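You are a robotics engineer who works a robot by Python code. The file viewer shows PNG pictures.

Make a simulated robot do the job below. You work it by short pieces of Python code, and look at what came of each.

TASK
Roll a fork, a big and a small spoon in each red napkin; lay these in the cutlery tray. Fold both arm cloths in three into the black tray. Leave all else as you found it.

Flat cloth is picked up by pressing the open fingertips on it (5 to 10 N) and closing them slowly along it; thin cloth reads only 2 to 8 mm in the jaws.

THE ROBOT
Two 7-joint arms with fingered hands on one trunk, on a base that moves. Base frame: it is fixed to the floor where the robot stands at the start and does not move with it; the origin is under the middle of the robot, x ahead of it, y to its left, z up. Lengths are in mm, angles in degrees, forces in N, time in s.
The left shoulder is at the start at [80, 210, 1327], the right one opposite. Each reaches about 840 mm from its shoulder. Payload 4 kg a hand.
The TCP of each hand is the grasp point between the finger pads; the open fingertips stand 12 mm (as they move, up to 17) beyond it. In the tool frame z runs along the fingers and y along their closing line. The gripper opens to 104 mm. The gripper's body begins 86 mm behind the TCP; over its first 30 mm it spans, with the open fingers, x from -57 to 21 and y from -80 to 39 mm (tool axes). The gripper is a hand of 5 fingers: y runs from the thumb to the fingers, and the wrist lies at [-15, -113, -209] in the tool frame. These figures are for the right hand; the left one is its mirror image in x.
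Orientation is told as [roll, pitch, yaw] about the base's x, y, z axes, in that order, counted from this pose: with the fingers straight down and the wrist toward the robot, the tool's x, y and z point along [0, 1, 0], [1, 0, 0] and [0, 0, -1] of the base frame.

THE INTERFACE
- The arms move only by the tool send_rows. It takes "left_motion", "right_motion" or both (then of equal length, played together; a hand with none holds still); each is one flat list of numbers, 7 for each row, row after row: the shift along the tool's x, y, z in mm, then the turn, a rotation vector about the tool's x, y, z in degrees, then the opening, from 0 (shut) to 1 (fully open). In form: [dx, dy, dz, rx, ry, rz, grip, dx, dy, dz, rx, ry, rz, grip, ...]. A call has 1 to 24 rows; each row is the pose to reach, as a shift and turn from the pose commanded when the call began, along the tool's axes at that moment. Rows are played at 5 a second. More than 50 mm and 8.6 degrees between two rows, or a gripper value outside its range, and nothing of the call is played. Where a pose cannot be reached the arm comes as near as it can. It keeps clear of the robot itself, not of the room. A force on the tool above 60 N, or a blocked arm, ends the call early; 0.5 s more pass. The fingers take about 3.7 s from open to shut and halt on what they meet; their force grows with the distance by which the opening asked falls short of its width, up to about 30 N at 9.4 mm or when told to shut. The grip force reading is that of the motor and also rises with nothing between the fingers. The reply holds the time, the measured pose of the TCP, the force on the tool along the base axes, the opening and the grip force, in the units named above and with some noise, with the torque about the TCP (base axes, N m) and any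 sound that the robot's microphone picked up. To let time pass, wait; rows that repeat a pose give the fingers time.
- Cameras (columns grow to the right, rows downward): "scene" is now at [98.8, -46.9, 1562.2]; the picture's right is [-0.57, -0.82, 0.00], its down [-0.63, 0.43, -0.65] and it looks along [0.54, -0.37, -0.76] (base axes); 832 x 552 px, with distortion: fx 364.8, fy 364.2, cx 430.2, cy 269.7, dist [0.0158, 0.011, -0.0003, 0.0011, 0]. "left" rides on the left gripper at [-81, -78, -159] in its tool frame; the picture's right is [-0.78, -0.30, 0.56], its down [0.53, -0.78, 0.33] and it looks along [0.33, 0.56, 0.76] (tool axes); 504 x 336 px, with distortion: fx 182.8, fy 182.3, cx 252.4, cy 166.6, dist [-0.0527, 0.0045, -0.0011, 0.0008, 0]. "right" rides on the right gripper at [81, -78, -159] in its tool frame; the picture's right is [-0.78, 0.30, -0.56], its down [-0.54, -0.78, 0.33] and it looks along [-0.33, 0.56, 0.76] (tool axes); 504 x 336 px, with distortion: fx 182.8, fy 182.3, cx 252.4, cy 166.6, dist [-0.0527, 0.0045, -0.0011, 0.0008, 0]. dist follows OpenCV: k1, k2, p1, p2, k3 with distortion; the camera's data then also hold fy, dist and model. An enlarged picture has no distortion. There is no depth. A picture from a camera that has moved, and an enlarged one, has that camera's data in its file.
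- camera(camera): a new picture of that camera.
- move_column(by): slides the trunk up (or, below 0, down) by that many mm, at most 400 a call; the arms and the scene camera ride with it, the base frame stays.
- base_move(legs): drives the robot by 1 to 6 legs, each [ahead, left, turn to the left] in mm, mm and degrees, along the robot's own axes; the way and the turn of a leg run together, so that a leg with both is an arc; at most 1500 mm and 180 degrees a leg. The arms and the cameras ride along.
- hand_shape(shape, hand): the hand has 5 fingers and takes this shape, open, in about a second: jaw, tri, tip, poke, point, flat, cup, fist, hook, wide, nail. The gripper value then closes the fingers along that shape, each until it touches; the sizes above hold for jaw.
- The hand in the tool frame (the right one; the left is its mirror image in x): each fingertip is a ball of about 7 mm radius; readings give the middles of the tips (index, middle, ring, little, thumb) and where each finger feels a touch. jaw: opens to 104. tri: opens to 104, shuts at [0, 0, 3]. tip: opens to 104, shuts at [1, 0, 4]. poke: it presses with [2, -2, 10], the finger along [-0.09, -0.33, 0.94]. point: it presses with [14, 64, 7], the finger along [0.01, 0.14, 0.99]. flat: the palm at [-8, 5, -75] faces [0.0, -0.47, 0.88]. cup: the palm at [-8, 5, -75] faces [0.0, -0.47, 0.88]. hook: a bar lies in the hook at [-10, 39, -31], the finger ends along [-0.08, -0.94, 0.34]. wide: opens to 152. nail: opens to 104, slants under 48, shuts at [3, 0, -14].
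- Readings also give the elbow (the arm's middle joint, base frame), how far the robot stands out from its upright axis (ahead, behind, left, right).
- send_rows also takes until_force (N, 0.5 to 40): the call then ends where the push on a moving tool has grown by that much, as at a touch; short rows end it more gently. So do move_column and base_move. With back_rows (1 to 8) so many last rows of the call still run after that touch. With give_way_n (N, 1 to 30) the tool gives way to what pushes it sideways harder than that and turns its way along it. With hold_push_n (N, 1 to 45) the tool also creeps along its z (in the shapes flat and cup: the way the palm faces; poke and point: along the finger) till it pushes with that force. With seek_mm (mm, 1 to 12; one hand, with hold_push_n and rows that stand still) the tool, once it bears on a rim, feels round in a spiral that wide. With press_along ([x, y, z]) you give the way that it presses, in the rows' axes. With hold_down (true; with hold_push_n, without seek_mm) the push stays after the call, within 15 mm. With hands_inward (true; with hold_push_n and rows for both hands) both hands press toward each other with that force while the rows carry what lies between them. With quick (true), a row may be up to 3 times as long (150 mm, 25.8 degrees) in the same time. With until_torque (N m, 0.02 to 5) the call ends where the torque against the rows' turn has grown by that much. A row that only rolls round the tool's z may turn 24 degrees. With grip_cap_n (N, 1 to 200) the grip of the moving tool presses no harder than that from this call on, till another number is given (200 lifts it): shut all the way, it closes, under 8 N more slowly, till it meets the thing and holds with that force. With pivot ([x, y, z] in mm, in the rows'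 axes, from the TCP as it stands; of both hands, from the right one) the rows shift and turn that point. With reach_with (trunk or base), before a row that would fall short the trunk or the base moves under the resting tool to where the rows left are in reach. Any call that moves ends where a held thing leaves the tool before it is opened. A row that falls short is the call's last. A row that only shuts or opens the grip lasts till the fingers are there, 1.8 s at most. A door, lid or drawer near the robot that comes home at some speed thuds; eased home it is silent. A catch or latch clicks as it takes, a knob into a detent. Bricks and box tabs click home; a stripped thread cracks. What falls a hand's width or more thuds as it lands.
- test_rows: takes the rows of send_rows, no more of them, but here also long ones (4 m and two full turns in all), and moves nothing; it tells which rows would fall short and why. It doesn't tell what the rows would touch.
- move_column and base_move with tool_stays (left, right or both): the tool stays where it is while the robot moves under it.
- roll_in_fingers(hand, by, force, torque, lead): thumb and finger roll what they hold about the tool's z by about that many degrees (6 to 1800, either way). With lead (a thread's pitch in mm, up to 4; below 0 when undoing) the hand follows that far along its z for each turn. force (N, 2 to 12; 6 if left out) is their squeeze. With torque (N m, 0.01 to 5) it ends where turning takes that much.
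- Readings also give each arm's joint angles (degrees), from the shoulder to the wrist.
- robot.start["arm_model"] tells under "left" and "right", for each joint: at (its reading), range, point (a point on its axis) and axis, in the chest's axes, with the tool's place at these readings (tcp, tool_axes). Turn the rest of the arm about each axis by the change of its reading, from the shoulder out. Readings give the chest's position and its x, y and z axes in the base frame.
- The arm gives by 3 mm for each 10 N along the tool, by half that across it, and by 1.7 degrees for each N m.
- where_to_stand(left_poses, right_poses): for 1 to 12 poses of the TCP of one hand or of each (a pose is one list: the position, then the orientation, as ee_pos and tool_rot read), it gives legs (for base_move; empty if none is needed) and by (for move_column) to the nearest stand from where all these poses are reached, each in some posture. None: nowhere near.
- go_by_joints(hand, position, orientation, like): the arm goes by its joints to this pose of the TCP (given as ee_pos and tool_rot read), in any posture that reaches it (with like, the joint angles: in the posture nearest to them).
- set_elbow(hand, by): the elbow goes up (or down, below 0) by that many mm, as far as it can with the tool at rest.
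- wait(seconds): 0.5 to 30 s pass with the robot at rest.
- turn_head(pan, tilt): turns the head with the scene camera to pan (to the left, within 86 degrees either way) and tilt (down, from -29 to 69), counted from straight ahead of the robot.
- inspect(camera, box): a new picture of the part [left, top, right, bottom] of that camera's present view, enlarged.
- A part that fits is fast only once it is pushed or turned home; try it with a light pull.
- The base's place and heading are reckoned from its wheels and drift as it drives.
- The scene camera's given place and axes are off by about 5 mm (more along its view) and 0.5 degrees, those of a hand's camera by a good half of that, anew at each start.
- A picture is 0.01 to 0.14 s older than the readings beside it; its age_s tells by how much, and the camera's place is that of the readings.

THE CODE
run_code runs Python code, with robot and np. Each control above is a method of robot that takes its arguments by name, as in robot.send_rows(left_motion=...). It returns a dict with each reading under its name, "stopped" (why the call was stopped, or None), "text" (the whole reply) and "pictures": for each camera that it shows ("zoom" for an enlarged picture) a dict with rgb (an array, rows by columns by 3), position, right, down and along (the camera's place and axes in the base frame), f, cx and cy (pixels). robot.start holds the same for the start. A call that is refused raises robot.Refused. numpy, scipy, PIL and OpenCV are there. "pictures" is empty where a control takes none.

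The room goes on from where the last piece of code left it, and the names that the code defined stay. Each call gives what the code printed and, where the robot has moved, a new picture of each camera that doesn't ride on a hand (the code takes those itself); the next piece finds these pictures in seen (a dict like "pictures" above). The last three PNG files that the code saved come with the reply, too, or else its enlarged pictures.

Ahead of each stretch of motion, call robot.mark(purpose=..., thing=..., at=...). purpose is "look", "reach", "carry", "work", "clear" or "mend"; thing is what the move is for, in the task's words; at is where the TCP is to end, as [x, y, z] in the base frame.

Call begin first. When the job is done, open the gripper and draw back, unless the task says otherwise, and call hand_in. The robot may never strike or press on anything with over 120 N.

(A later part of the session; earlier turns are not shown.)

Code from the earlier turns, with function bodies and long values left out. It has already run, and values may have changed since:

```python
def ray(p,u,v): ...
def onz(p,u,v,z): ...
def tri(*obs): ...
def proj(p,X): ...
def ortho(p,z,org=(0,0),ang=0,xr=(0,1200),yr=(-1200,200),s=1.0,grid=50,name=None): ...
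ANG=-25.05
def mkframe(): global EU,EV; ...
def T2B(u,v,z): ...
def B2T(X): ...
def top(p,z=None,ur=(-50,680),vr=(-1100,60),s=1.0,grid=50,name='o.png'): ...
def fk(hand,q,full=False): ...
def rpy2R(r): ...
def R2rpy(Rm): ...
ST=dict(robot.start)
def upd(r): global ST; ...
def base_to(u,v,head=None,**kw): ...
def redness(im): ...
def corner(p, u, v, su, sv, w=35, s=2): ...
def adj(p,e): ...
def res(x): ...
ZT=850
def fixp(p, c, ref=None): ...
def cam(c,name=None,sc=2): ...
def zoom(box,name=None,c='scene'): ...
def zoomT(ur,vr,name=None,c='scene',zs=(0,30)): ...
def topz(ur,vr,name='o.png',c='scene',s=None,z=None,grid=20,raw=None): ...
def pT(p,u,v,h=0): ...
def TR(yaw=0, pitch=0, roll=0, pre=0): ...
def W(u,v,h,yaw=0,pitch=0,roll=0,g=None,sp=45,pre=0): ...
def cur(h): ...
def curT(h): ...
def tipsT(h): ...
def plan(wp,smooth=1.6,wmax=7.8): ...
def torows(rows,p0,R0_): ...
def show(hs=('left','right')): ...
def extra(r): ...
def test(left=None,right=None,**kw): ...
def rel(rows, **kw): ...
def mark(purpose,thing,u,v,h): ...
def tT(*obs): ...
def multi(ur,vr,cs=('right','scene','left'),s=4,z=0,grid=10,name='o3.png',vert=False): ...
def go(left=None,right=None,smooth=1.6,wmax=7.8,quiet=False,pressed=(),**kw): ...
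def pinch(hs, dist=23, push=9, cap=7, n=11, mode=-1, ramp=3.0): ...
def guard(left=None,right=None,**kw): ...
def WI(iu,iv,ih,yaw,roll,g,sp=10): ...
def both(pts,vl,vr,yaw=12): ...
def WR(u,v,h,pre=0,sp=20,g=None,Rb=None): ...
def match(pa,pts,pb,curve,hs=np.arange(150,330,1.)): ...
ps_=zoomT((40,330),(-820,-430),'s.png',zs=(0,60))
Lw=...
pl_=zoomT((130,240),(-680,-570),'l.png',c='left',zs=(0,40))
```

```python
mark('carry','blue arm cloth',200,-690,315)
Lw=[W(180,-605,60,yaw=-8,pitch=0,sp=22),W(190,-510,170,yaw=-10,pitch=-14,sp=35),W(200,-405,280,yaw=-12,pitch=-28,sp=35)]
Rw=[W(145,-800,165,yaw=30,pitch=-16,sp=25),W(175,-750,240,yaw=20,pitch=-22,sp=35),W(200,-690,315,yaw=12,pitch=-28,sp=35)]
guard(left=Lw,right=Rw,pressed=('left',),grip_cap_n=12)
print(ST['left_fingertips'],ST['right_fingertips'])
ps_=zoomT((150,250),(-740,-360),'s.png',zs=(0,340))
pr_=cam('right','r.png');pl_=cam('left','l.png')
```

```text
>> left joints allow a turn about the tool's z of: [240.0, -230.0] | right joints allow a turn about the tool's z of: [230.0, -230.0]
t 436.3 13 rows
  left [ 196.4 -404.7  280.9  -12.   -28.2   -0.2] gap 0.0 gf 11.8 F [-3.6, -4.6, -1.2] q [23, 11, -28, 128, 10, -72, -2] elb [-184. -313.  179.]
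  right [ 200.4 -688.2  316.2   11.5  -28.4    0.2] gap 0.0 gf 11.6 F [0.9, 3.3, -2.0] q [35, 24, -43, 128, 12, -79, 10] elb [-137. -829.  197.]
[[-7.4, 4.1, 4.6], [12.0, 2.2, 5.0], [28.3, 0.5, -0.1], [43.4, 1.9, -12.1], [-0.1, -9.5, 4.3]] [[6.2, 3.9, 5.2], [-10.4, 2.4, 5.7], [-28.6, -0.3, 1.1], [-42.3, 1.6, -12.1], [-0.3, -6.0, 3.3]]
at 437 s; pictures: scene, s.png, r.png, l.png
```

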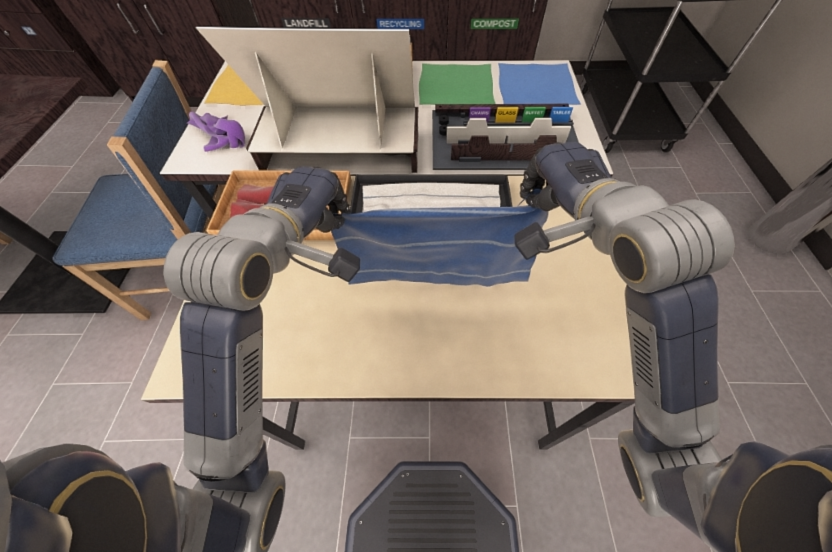

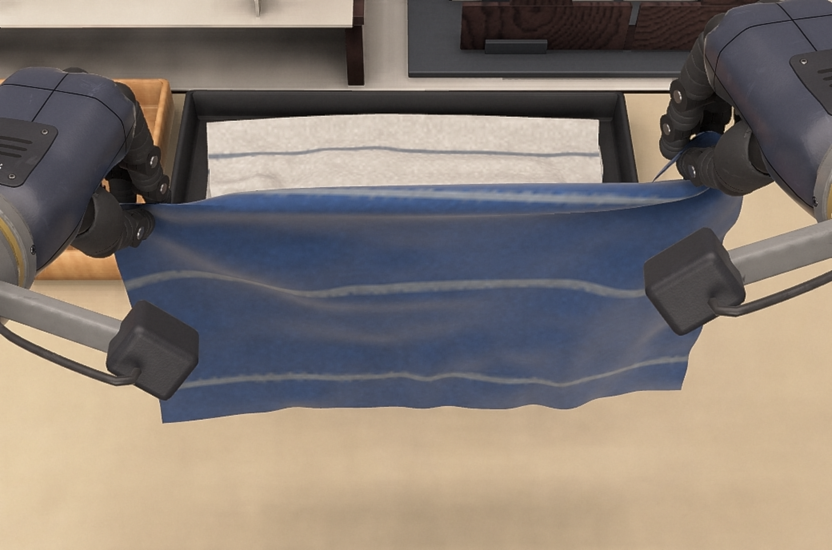

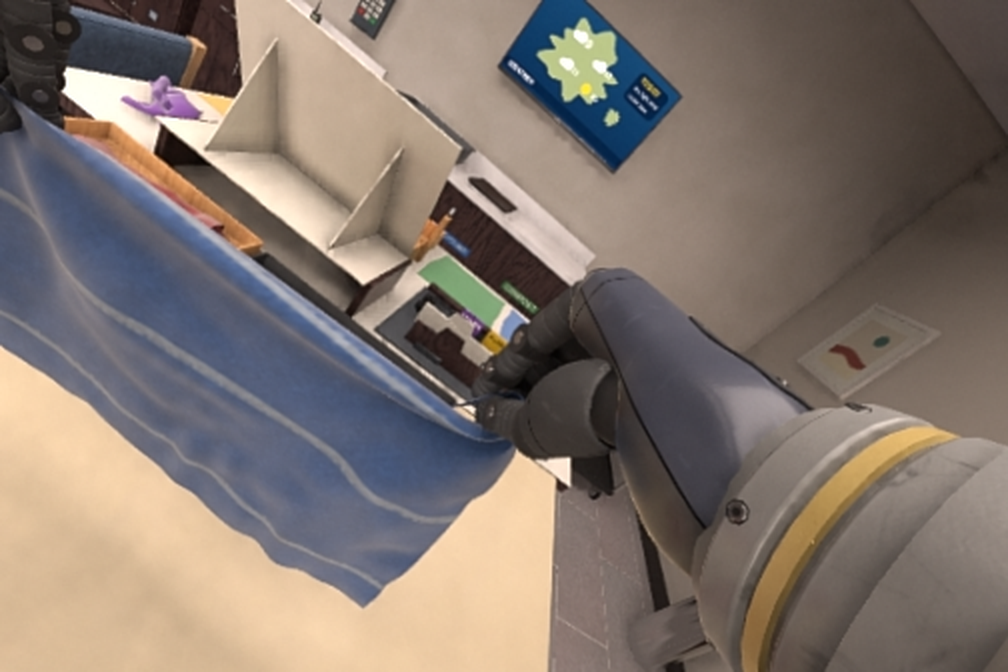

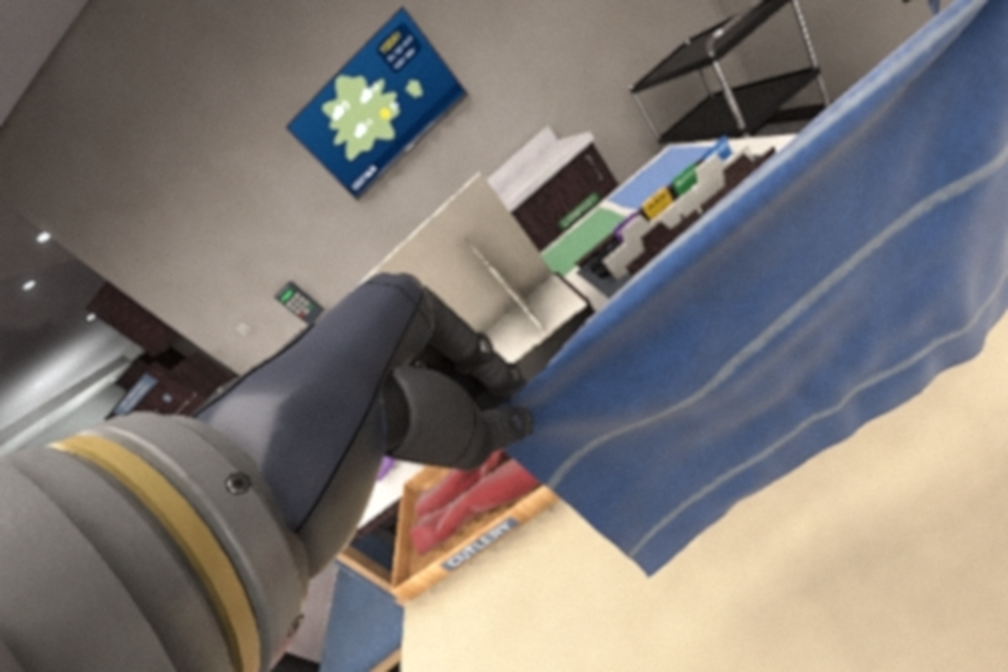

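```python
print('BL',tT((ps_,163,422),(pl_,648/2,575/2)));print('BR',tT((ps_,681,390),(pr_,364/2,607/2)))
print('mid L',tT((ps_,127,289),(pl_,551/2,486/2)));print('low L',tT((ps_,155,385),(pl_,632/2,556/2)));print('low R',tT((ps_,688,358),(pr_,383/2,589/2)))
pr2=zoom((200,170,300,270),'r.png',c='right')
ps2=zoom((495,160,575,240),'s.png')
pl2=zoom((220,160,320,260),'l.png',c='left')
```

```text
BL (array([ 237.5, -356. ,  -21.9]), [0.7, 0.7])
BR (array([ 162.8, -717.1,  144.5]), [0.9, 0.9])
mid L (array([ 169.1, -394. ,  239. ]), [0.9, 0.9])
low L (array([ 189.4, -382.3,  108.7]), [1.7, 1.7])
low R (array([ 154.4, -709.2,  192.6]), [1.0, 1.0])
at 438 s; pictures: r.png, s.png, l.png
```

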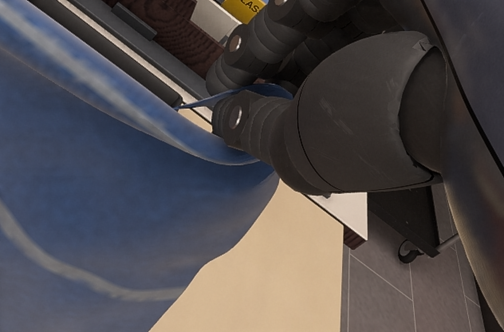

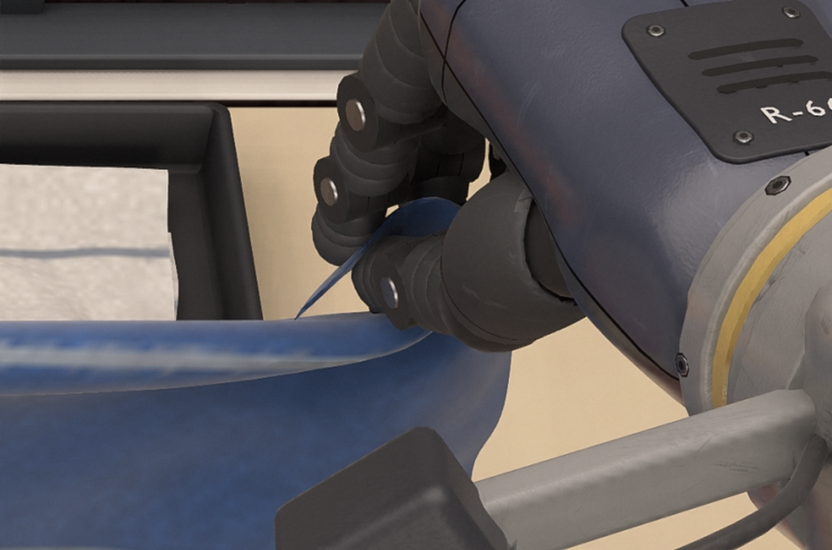

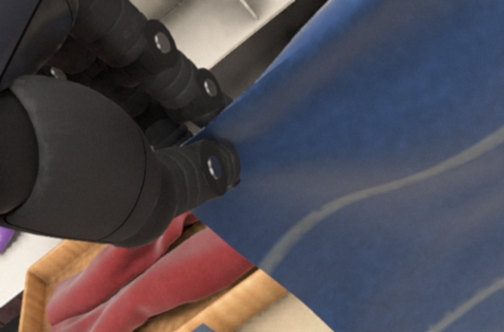

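```python
mark('work','blue arm cloth',285,-680,32)
base_to(-385,-545,head=ANG)
vl,vr=-398,-680
guard(**both([(70,240,70,245,-26,25),(92,210,92,215,-25,20),(190,118,190,122,-18,30),(285,30,285,34,-10,26)],vl,vr))
ps_=zoomT((20,350),(-760,-330),'s.png',zs=(0,30))
pr_=cam('right','r.png');pl_=cam('left','l.png')
```

```text
base [-383.5 -539.2    0. ] -25.2 None
  >> left joints allow a turn about the tool's z of: [60.0, -90.0] | right joints allow a turn about the tool's z of: [90.0, -60.0]
t 443.2 17 rows
  left [ 286.3 -397.4   29.2  -11.9  -10.1    0.1] gap 0.0 gf 11.8 F [-3.8, -2.4, 0.5] q [12, 34, -27, 55, 17, -39, -2] elb [-155. -294.  219.]
  right [ 286.5 -679.3   33.    12.   -10.4    0. ] gap 0.0 gf 11.8 F [0.4, 2.2, 0.0] q [18, 38, -45, 55, 20, -37, 8] elb [-144. -822.  232.]
at 443 s; pictures: scene, s.png, r.png, l.png
```

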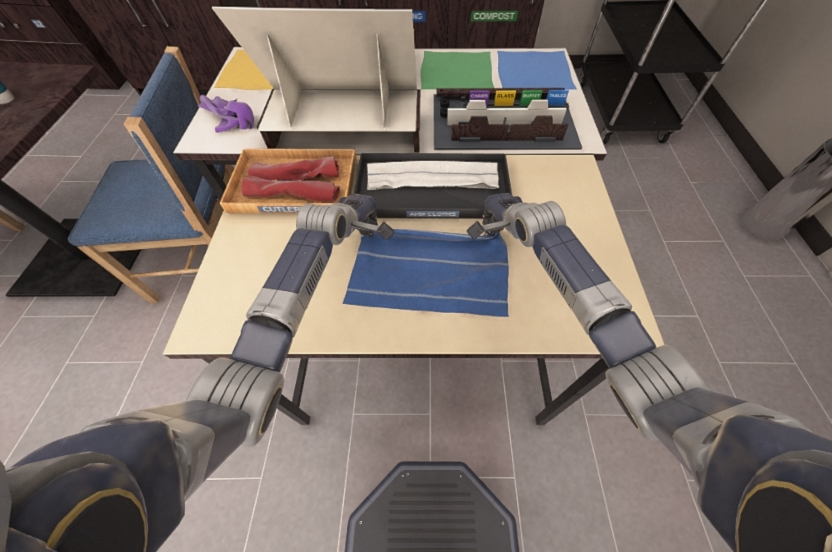

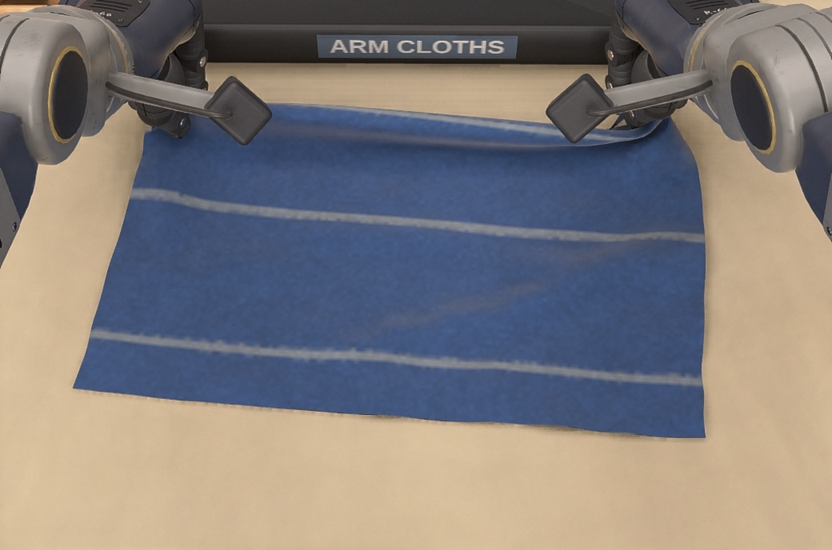

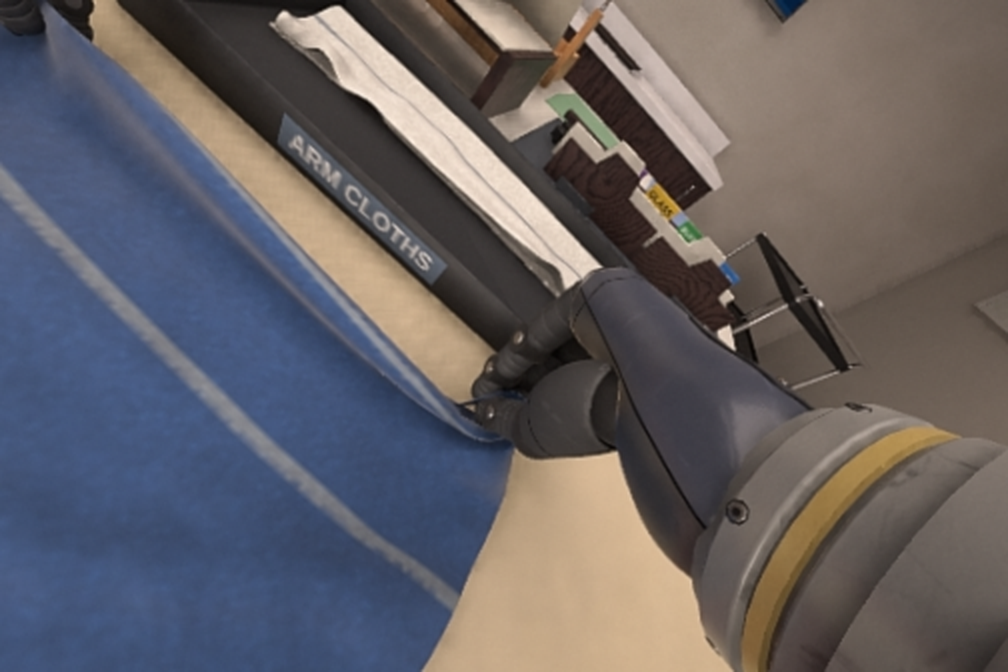

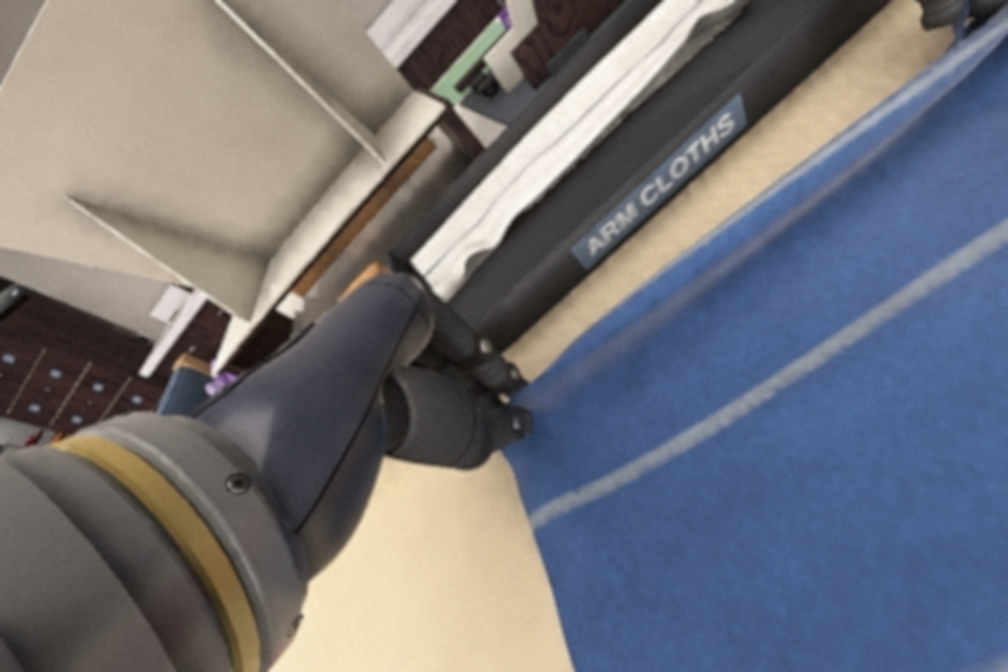

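```python
mark('clear','blue arm cloth',170,-665,85)
a=W(290,vl,34,yaw=-12,pitch=-10,g=0.27);b=W(294,vr,38,yaw=12,pitch=-10,g=0.27);a['rows']=b['rows']=4
Lw=[a,W(292,vl,85,yaw=-12,pitch=-8,g=0.35,sp=20),W(185,-405,90,yaw=-8,pitch=0,g=0.37,sp=35)]
Rw=[b,W(298,vr+5,88,yaw=12,pitch=-8,g=0.35,sp=20),W(170,-665,90,yaw=2,pitch=0,g=0.37,sp=35)]
guard(left=Lw,right=Rw)
p=topz((20,350),(-760,-320),'o.png',z=ZT+1,s=2.3)
ps=multi((50,340),(-740,-330),cs=('left','right'),s=2.0,z=1,grid=20)
```

```text
>> left joints allow a turn about the tool's z of: [120.0, -130.0] | right joints allow a turn about the tool's z of: [130.0, -140.0]
t 447.6 12 rows
  left [ 184.  -406.1   90.8   -8.3    0.1    0.1] gap 38.4 gf 0.1 F [-0.3, 0.1, -0.3] q [15, 25, -30, 85, 8, -70, 7] elb [-200. -296.  198.]
  right [ 170.1 -665.3   91.2    1.9    0.5   -0.2] gap 38.4 gf 0.1 F [0.2, 0.5, 0.1] q [23, 27, -47, 88, 5, -72, 25] elb [-195. -816.  204.]
cams [array([  91.8, -477.5,  253.6]), array([  88.4, -586.2,  255.2])]
at 448 s; pictures: scene, o.png, o3.png
```

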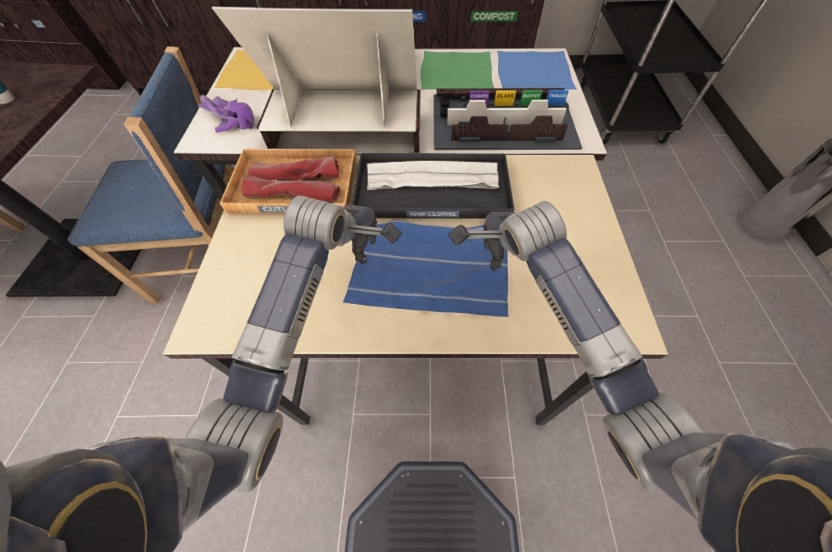

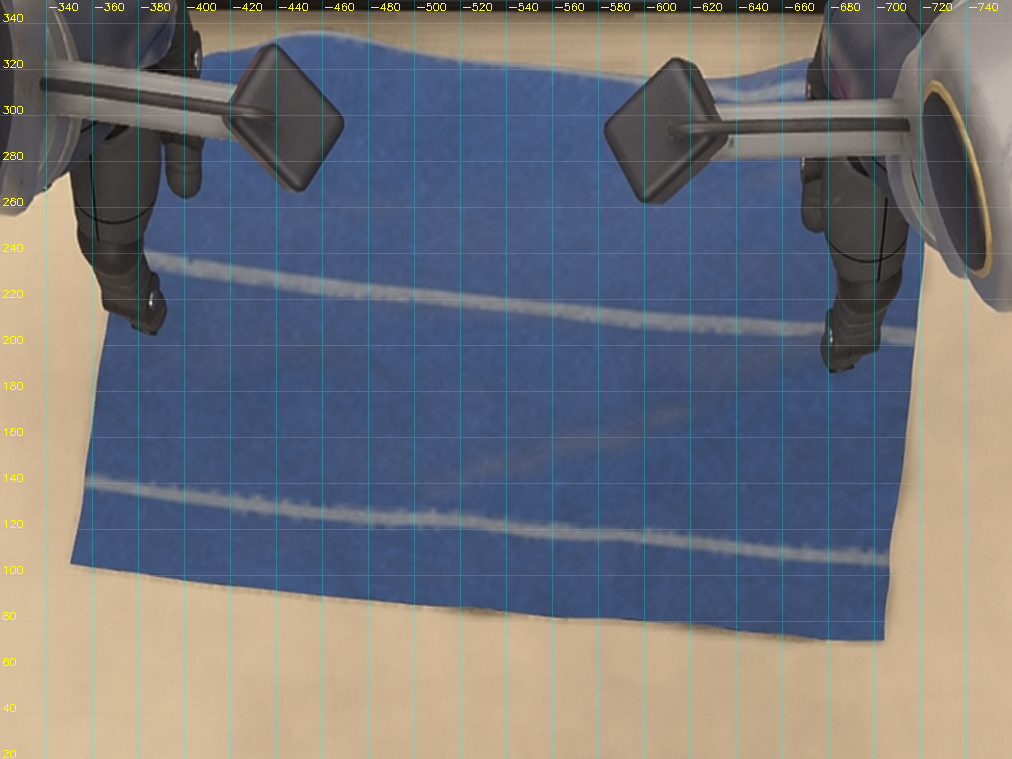

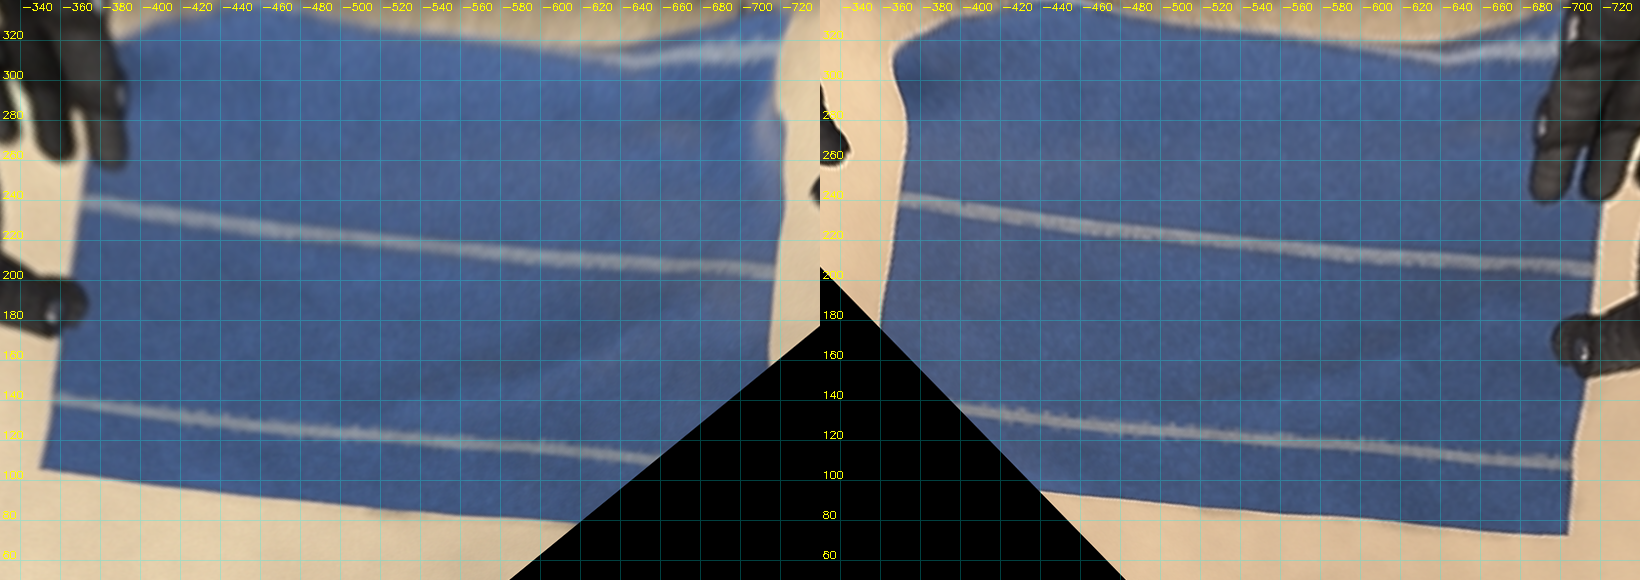

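```python
mark('reach','blue arm cloth',163,-660,13)
Lw=[W(185,-411,40,yaw=-9,pitch=0.8,sp=25),W(185,-411,13.5,yaw=-9,pitch=0.8,sp=14)]
Rw=[W(163.5,-660,40,yaw=-1,pitch=0.8,sp=25),W(163.5,-660,13.5,yaw=-1,pitch=0.8,sp=14)]
guard(left=Lw,right=Rw)
mark('work','blue arm cloth',163,-660,12)
pinch(('left','right'),mode=0,ramp=1.5,n=10,push=9,cap=8)
pr_=zoomT((90,230),(-720,-600),'r.png',c='right',zs=(0,40));pl_=zoomT((100,240),(-480,-350),'l.png',c='left',zs=(0,40))
```

```text
>> left joints allow a turn about the tool's z of: [100.0, -110.0] | right joints allow a turn about the tool's z of: [110.0, -120.0]
t 449.3 6 rows
  left [ 185.1 -411.6   12.9   -8.7    0.7    0. ] gap 38.4 gf 0.1 F [0.2, -0.2, 0.7] q [14, 22, -30, 73, 7, -56, 7] elb [-213. -302.  193.]
  right [ 163.6 -659.4   13.5   -0.8    0.7    0.3] gap 38.4 gf 0.0 F [-0.4, -0.1, 1.2] q [23, 22, -49, 78, -1, -60, 31] elb [-219. -806.  194.]
  >> left_mean force: [-0.03, -0.48, 5.73] | right_mean force: [-0.56, -0.02, 6.34] | left joints allow a turn about the tool's z of: [100.0, -110.0] | right joints allow a turn about the tool's z of: [110.0, -120.0]
t 450.4
  left [ 186.  -411.5   12.1   -8.8    0.1   -0.2] gap 38.1 gf 0.1 F [-0.6, 0.0, 8.3] q [14, 22, -30, 73, 7, -55, 7] elb [-213. -302.  193.]
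  right [ 164.6 -659.4   12.5   -0.8    0.1    0.4] gap 38.1 gf 0.1 F [-1.0, 0.2, 8.9] q [23, 22, -49, 77, -1, -59, 31] elb [-218. -806.  194.]
  >> left joints allow a turn about the tool's z of: [90.0, -110.0] | right joints allow a turn about the tool's z of: [110.0, -110.0]
  left [ 186.5 -411.2   12.6   -8.6    1.8   -0.2] gap 0.0 gf 7.8 F [-0.5, -0.9, 7.9] q [14, 23, -30, 72, 7, -57, 7] elb [-206. -300.  195.]
  right [ 164.6 -659.4   13.4   -0.8    1.6    0.2] gap 0.0 gf 7.9 F [-0.9, 0.5, 10.0] q [22, 23, -49, 77, 0, -60, 30] elb [-212. -808.  196.]
left [[-7.0, 4.9, 5.2], [10.9, 3.4, 4.4], [28.2, -1.0, -0.5], [42.1, 2.4, -12.0], [0.5, -6.3, 4.4]]
right [[4.4, 2.2, 3.6], [-10.9, 4.1, 3.8], [-28.0, -0.3, -0.5], [-42.9, 1.1, -12.0], [-2.0, -9.6, 4.3]]
at 455 s; pictures: scene, r.png, l.png
```

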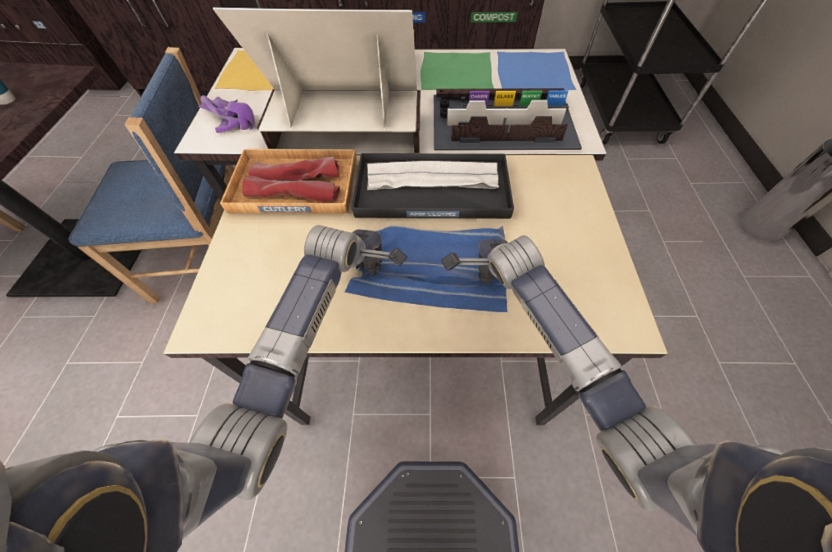

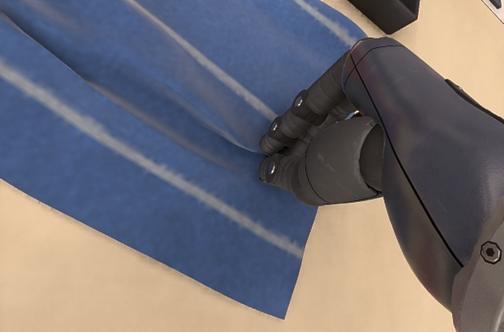

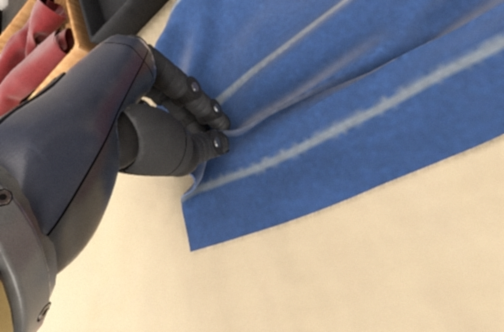

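```python
p=topz((20,350),(-760,-320),'o.png',z=ZT+1,s=2.3)
ps=multi((60,260),(-740,-330),cs=('left','right'),s=2.4,z=1,grid=20,vert=True)
pr_=zoom((205,165,295,245),'r.png',c='right');
```

```text
cams [array([  99. , -481.7,  178.3]), array([  89.8, -577.8,  179.5])]
at 455 s; pictures: o.png, o3.png, r.png
```

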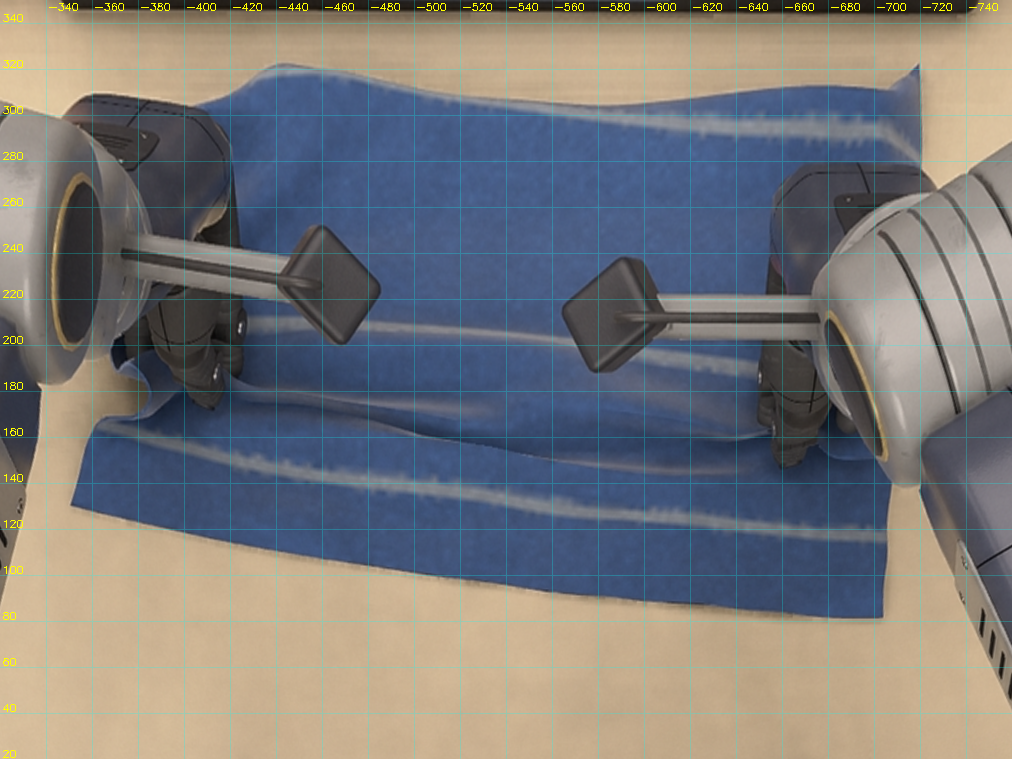

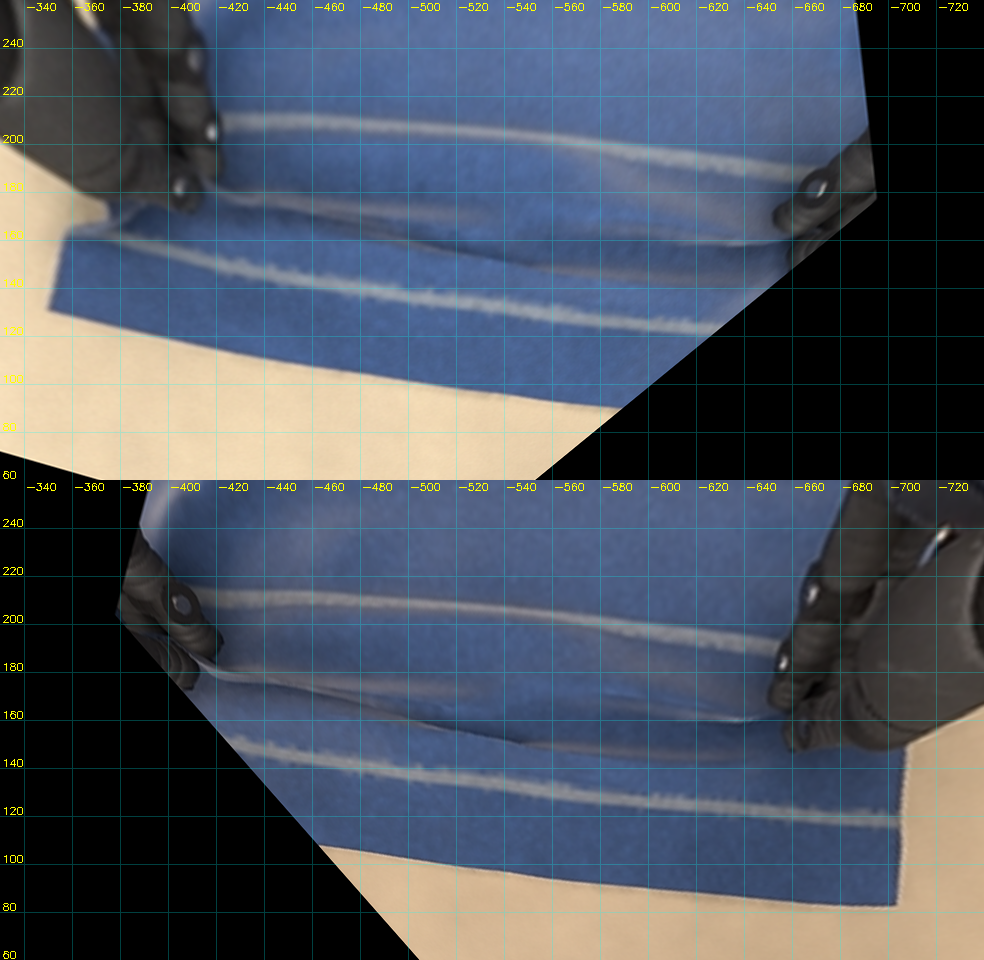

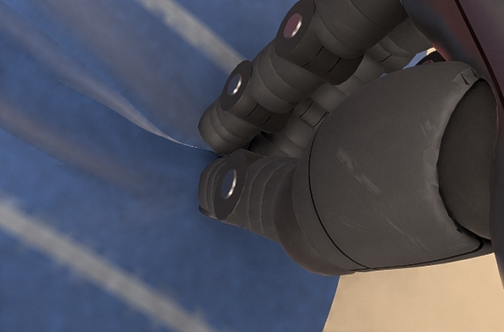

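```python
mark('carry','blue arm cloth',195,-665,110)
Lw=[W(187,-411,45,yaw=-9,pitch=0,sp=15),W(205,-414,110,yaw=-7,pitch=-8,sp=25)]
Rw=[W(166,-660,45,yaw=-1,pitch=0,sp=15),W(195,-664,110,yaw=1,pitch=-8,sp=25)]
guard(left=Lw,right=Rw,pressed=('left','right'),grip_cap_n=12)
print(ST['left_fingertips'],ST['right_fingertips'])
pr_=cam('right','r.png');pl_=cam('left','l.png')
```

```text
>> left joints allow a turn about the tool's z of: [140.0, -150.0] | right joints allow a turn about the tool's z of: [150.0, -160.0]
t 457.0 7 rows
  left [ 204.3 -414.   109.3   -6.9   -8.    -0. ] gap 0.0 gf 12.2 F [-2.2, -0.9, -1.1] q [14, 23, -28, 87, 4, -62, 10] elb [-207. -301.  195.]
  right [ 194.6 -664.5  110.2    0.7   -8.1   -0.1] gap 0.0 gf 11.4 F [-0.4, -0.1, 1.2] q [23, 26, -47, 89, -1, -65, 27] elb [-200. -813.  202.]
[[-9.0, 5.2, 5.1], [10.9, 3.4, 4.4], [28.2, -1.0, -0.5], [42.1, 2.4, -12.0], [0.1, -5.3, 4.0]] [[4.5, 4.1, 5.6], [-11.7, 3.8, 3.4], [-28.0, -0.3, -0.5], [-42.9, 1.1, -12.0], [-1.8, -8.8, 4.7]]
at 457 s; pictures: scene, r.png, l.png
```

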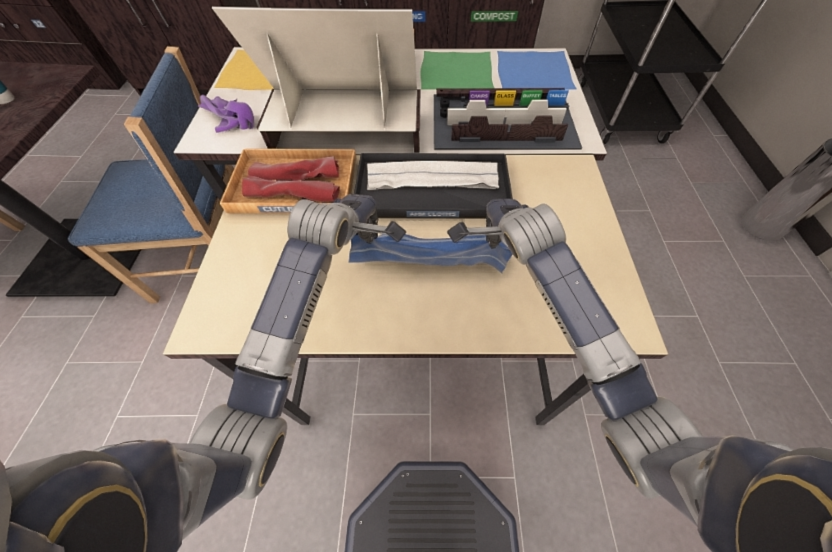

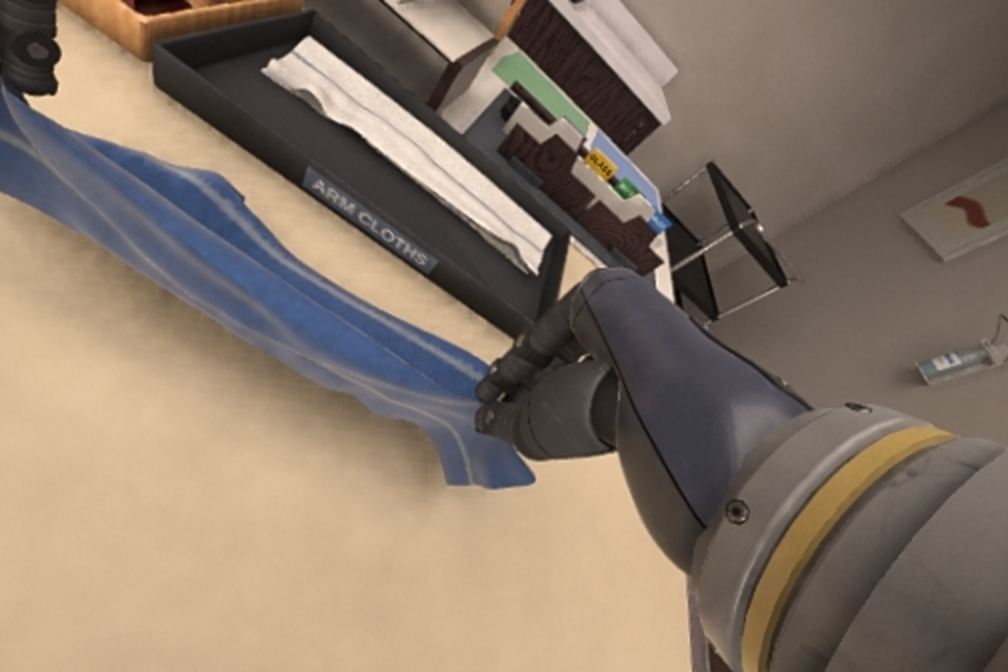

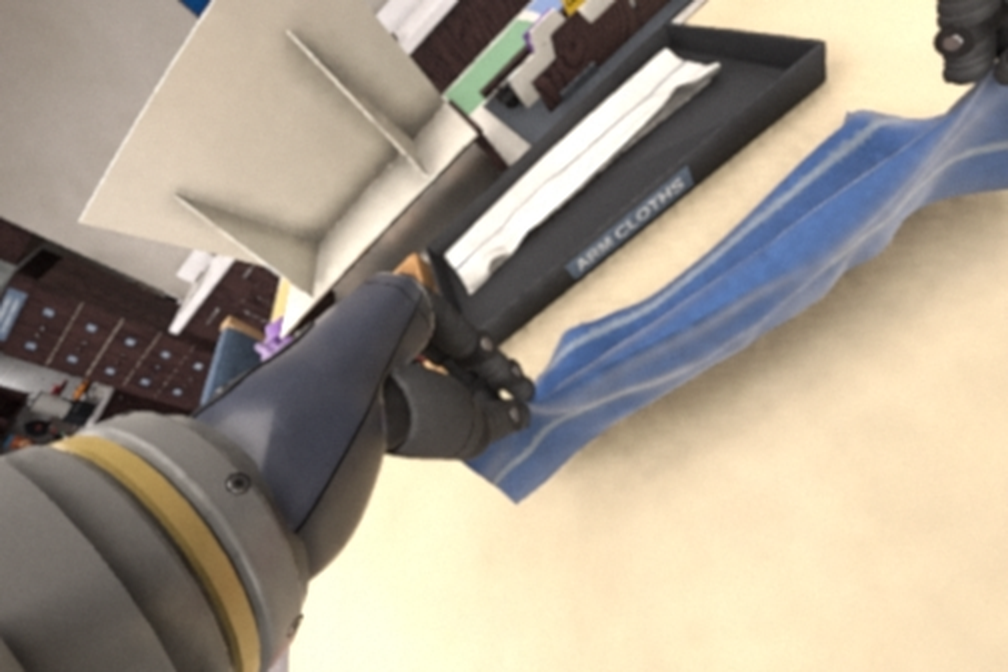

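```python
vl,vr=-546+127,-546-127
mark('carry','blue arm cloth',235,vr,240)
guard(**both([(215,180,212,180,-16,28),(235,240,235,240,-22,25)],vl,vr,yaw=4))
print(ST['left_fingertips'],ST['right_fingertips'])
ps_=zoomT((195,285),(-750,-340),'s.png',zs=(20,280))
pr_=cam('right','r.png');pl_=cam('left','l.png')
```

```text
>> left joints allow a turn about the tool's z of: [200.0, -180.0] | right joints allow a turn about the tool's z of: [180.0, -200.0]
t 459.5 7 rows
  left [ 234.7 -419.4  239.8   -4.3  -22.1    0.2] gap 0.0 gf 12.1 F [-1.9, -1.4, -1.8] q [11, 30, -26, 97, 0, -67, 15] elb [-172. -300.  209.]
  right [ 234.2 -673.4  239.7    4.2  -22.1    0. ] gap 0.0 gf 12.0 F [-1.1, 0.8, 0.1] q [24, 35, -44, 98, 4, -66, 24] elb [-163. -833.  223.]
[[-9.0, 5.2, 5.1], [10.9, 3.4, 4.4], [28.2, -1.0, -0.5], [42.1, 2.4, -12.0], [0.1, -5.3, 4.0]] [[4.5, 4.1, 5.6], [-11.7, 3.8, 3.4], [-28.0, -0.3, -0.5], [-42.9, 1.1, -12.0], [-1.8, -8.8, 4.7]]
at 460 s; pictures: scene, s.png, r.png, l.png
```

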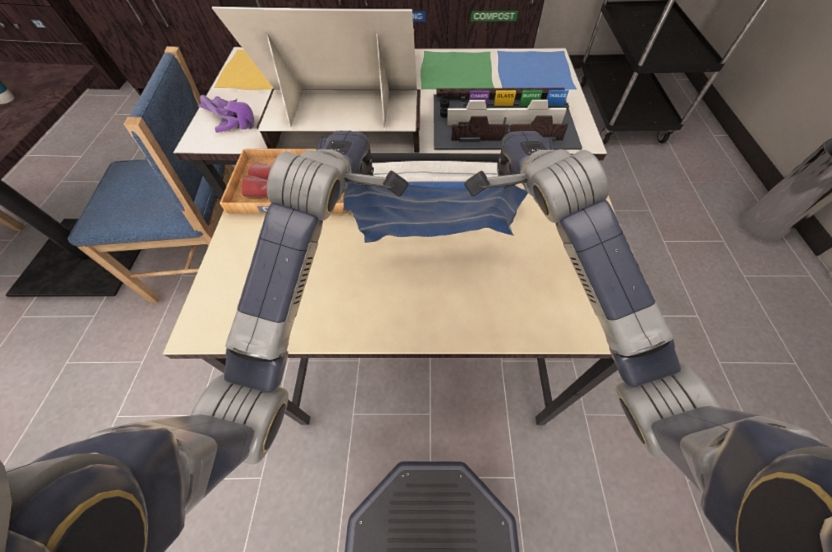

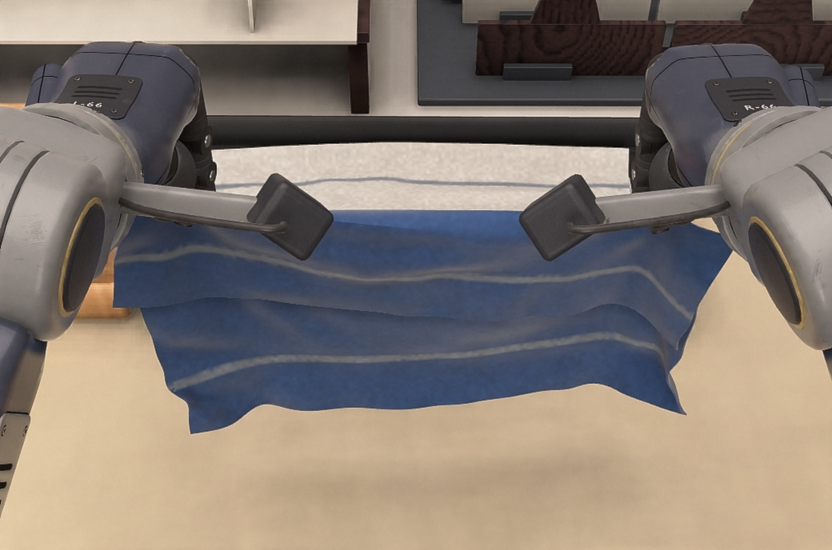

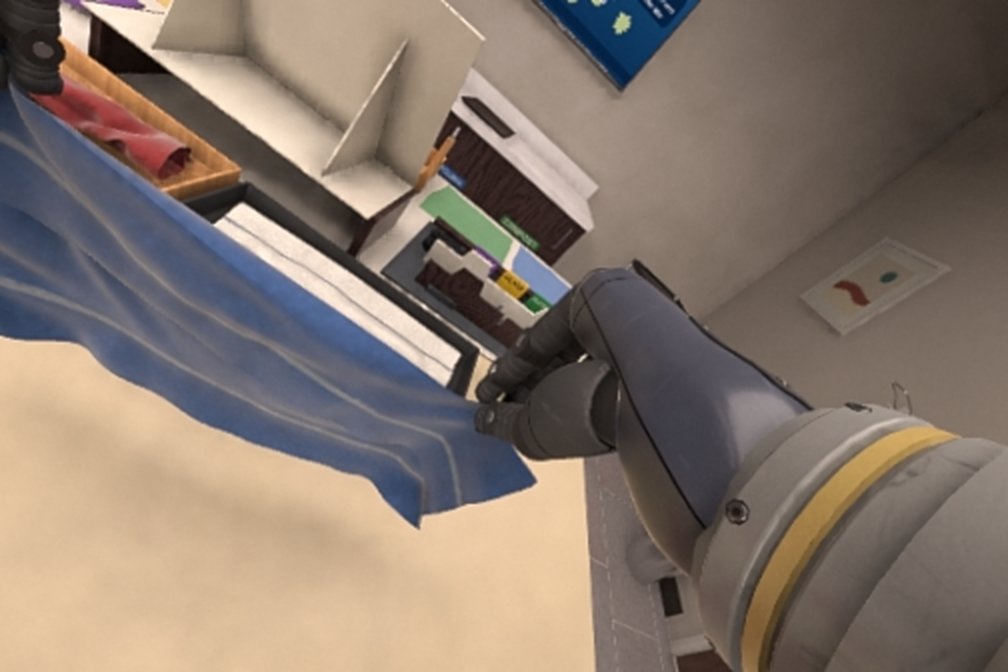

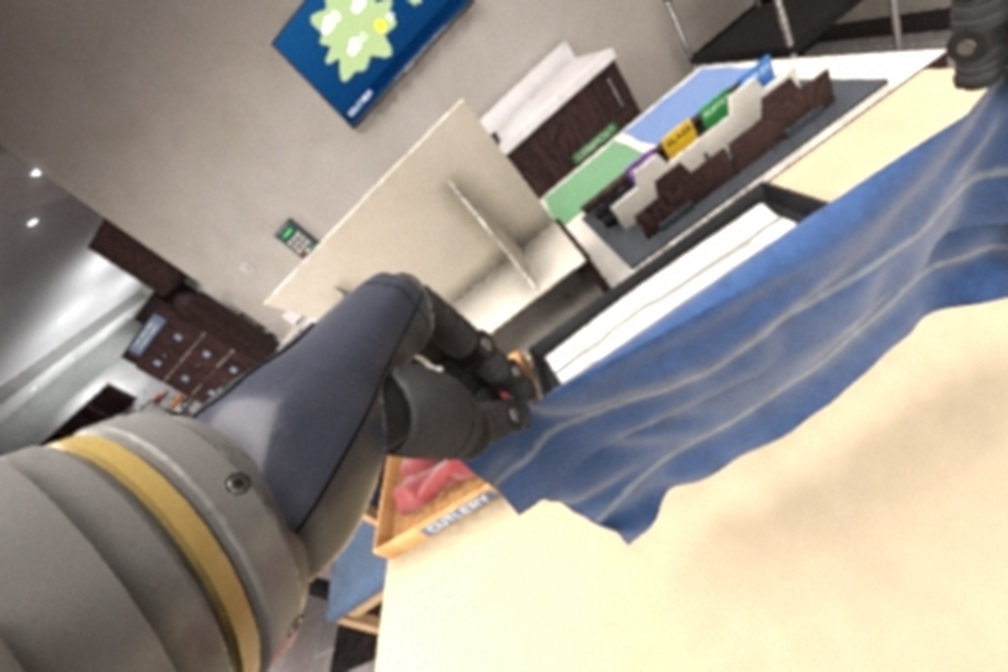

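```python
print('BL',tT((ps_,191,433),(pl_,628/2,543/2)));print('BR',tT((ps_,686,414),(pr_,418/2,528/2)))
print('flapL',tT((ps_,114,307),(pl_,520/2,513/2)));
for nm,(x,y) in dict(BL=(191,433),w1=(262,405),w2=(320,411),mid=(450,402),w3=(597,384),BR=(686,414),flapL=(114,307),flapM=(470,321)).items():
    print(nm,[pT(ps_,x,y,h).round()[:2].tolist() for h in ((55,65,75) if 'flap' not in nm else (150,160,170))])
```

```text
BL (array([ 230.2, -390.5,   33.6]), [4.0, 4.0])
BR (array([ 273.7, -745.6,    0.5]), [4.7, 4.7])
flapL (array([ 218.6, -369.8,  168. ]), [0.4, 0.4])
BL [[212.0, -399.0], [204.0, -401.0], [197.0, -403.0]]
w1 [[235.0, -444.0], [227.0, -445.0], [219.0, -447.0]]
w2 [[230.0, -483.0], [222.0, -484.0], [214.0, -485.0]]
mid [[238.0, -569.0], [230.0, -569.0], [222.0, -568.0]]
w3 [[253.0, -669.0], [245.0, -667.0], [237.0, -665.0]]
BR [[228.0, -725.0], [220.0, -722.0], [212.0, -720.0]]
flapL [[235.0, -364.0], [226.0, -368.0], [216.0, -371.0]]
flapM [[224.0, -578.0], [215.0, -577.0], [206.0, -576.0]]
at 460 s; pictures: none, as the robot has not moved
```

```python
mark('carry','blue arm cloth',410,vr,130)
guard(**both([(240,185,240,185,-22,22),(262,160,262,160,-22,18),(305,130,305,130,-22,20)],vl,vr,yaw=4))
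x,y,h=ST['robot x, y, heading'];b0=B2T([x,y,0])
base_to(b0[0]+105,b0[1],head=h);show()
ps_=zoomT((250,470),(-760,-330),'s.png',zs=(0,150))
ps=multi((270,450),(-750,-340),cs=('scene','left','right'),s=2.0,z=36,grid=20,vert=True)
```

```text
>> left joints allow a turn about the tool's z of: [110.0, -110.0] | right joints allow a turn about the tool's z of: [110.0, -110.0]
t 462.9 9 rows
  left [ 304.9 -418.9  130.4   -4.2  -22.    -0.4] gap 0.0 gf 12.0 F [-1.5, 0.6, 0.1] q [10, 33, -28, 70, -1, -42, 19] elb [-159. -301.  215.]
  right [ 305.5 -672.6  130.3    4.2  -22.1    0. ] gap 0.0 gf 11.7 F [-2.0, -0.7, 0.2] q [19, 36, -45, 70, 1, -42, 28] elb [-150. -822.  228.]
base [-276.9 -540.9    0. ] -25.1 None
  left [ 412.7 -418.9  130.1   -3.7  -22.    -0.3] gap 0.0 gf 12.0 F [-1.1, -1.1, -0.9] q [9, 32, -27, 70, -2, -42, 20] elb [ -53. -302.  215.]
  right [ 412.9 -672.4  129.8    4.2  -22.1    0. ] gap 0.0 gf 12.1 F [-0.2, 0.0, 0.3] q [19, 36, -45, 70, 1, -42, 28] elb [ -43. -821.  228.]
cams [array([-162.9, -538.7,  696.5]), array([ 270. , -492.5,  251.5]), array([ 270.2, -601.5,  251.1])]
at 465 s; pictures: scene, s.png, o3.png
```

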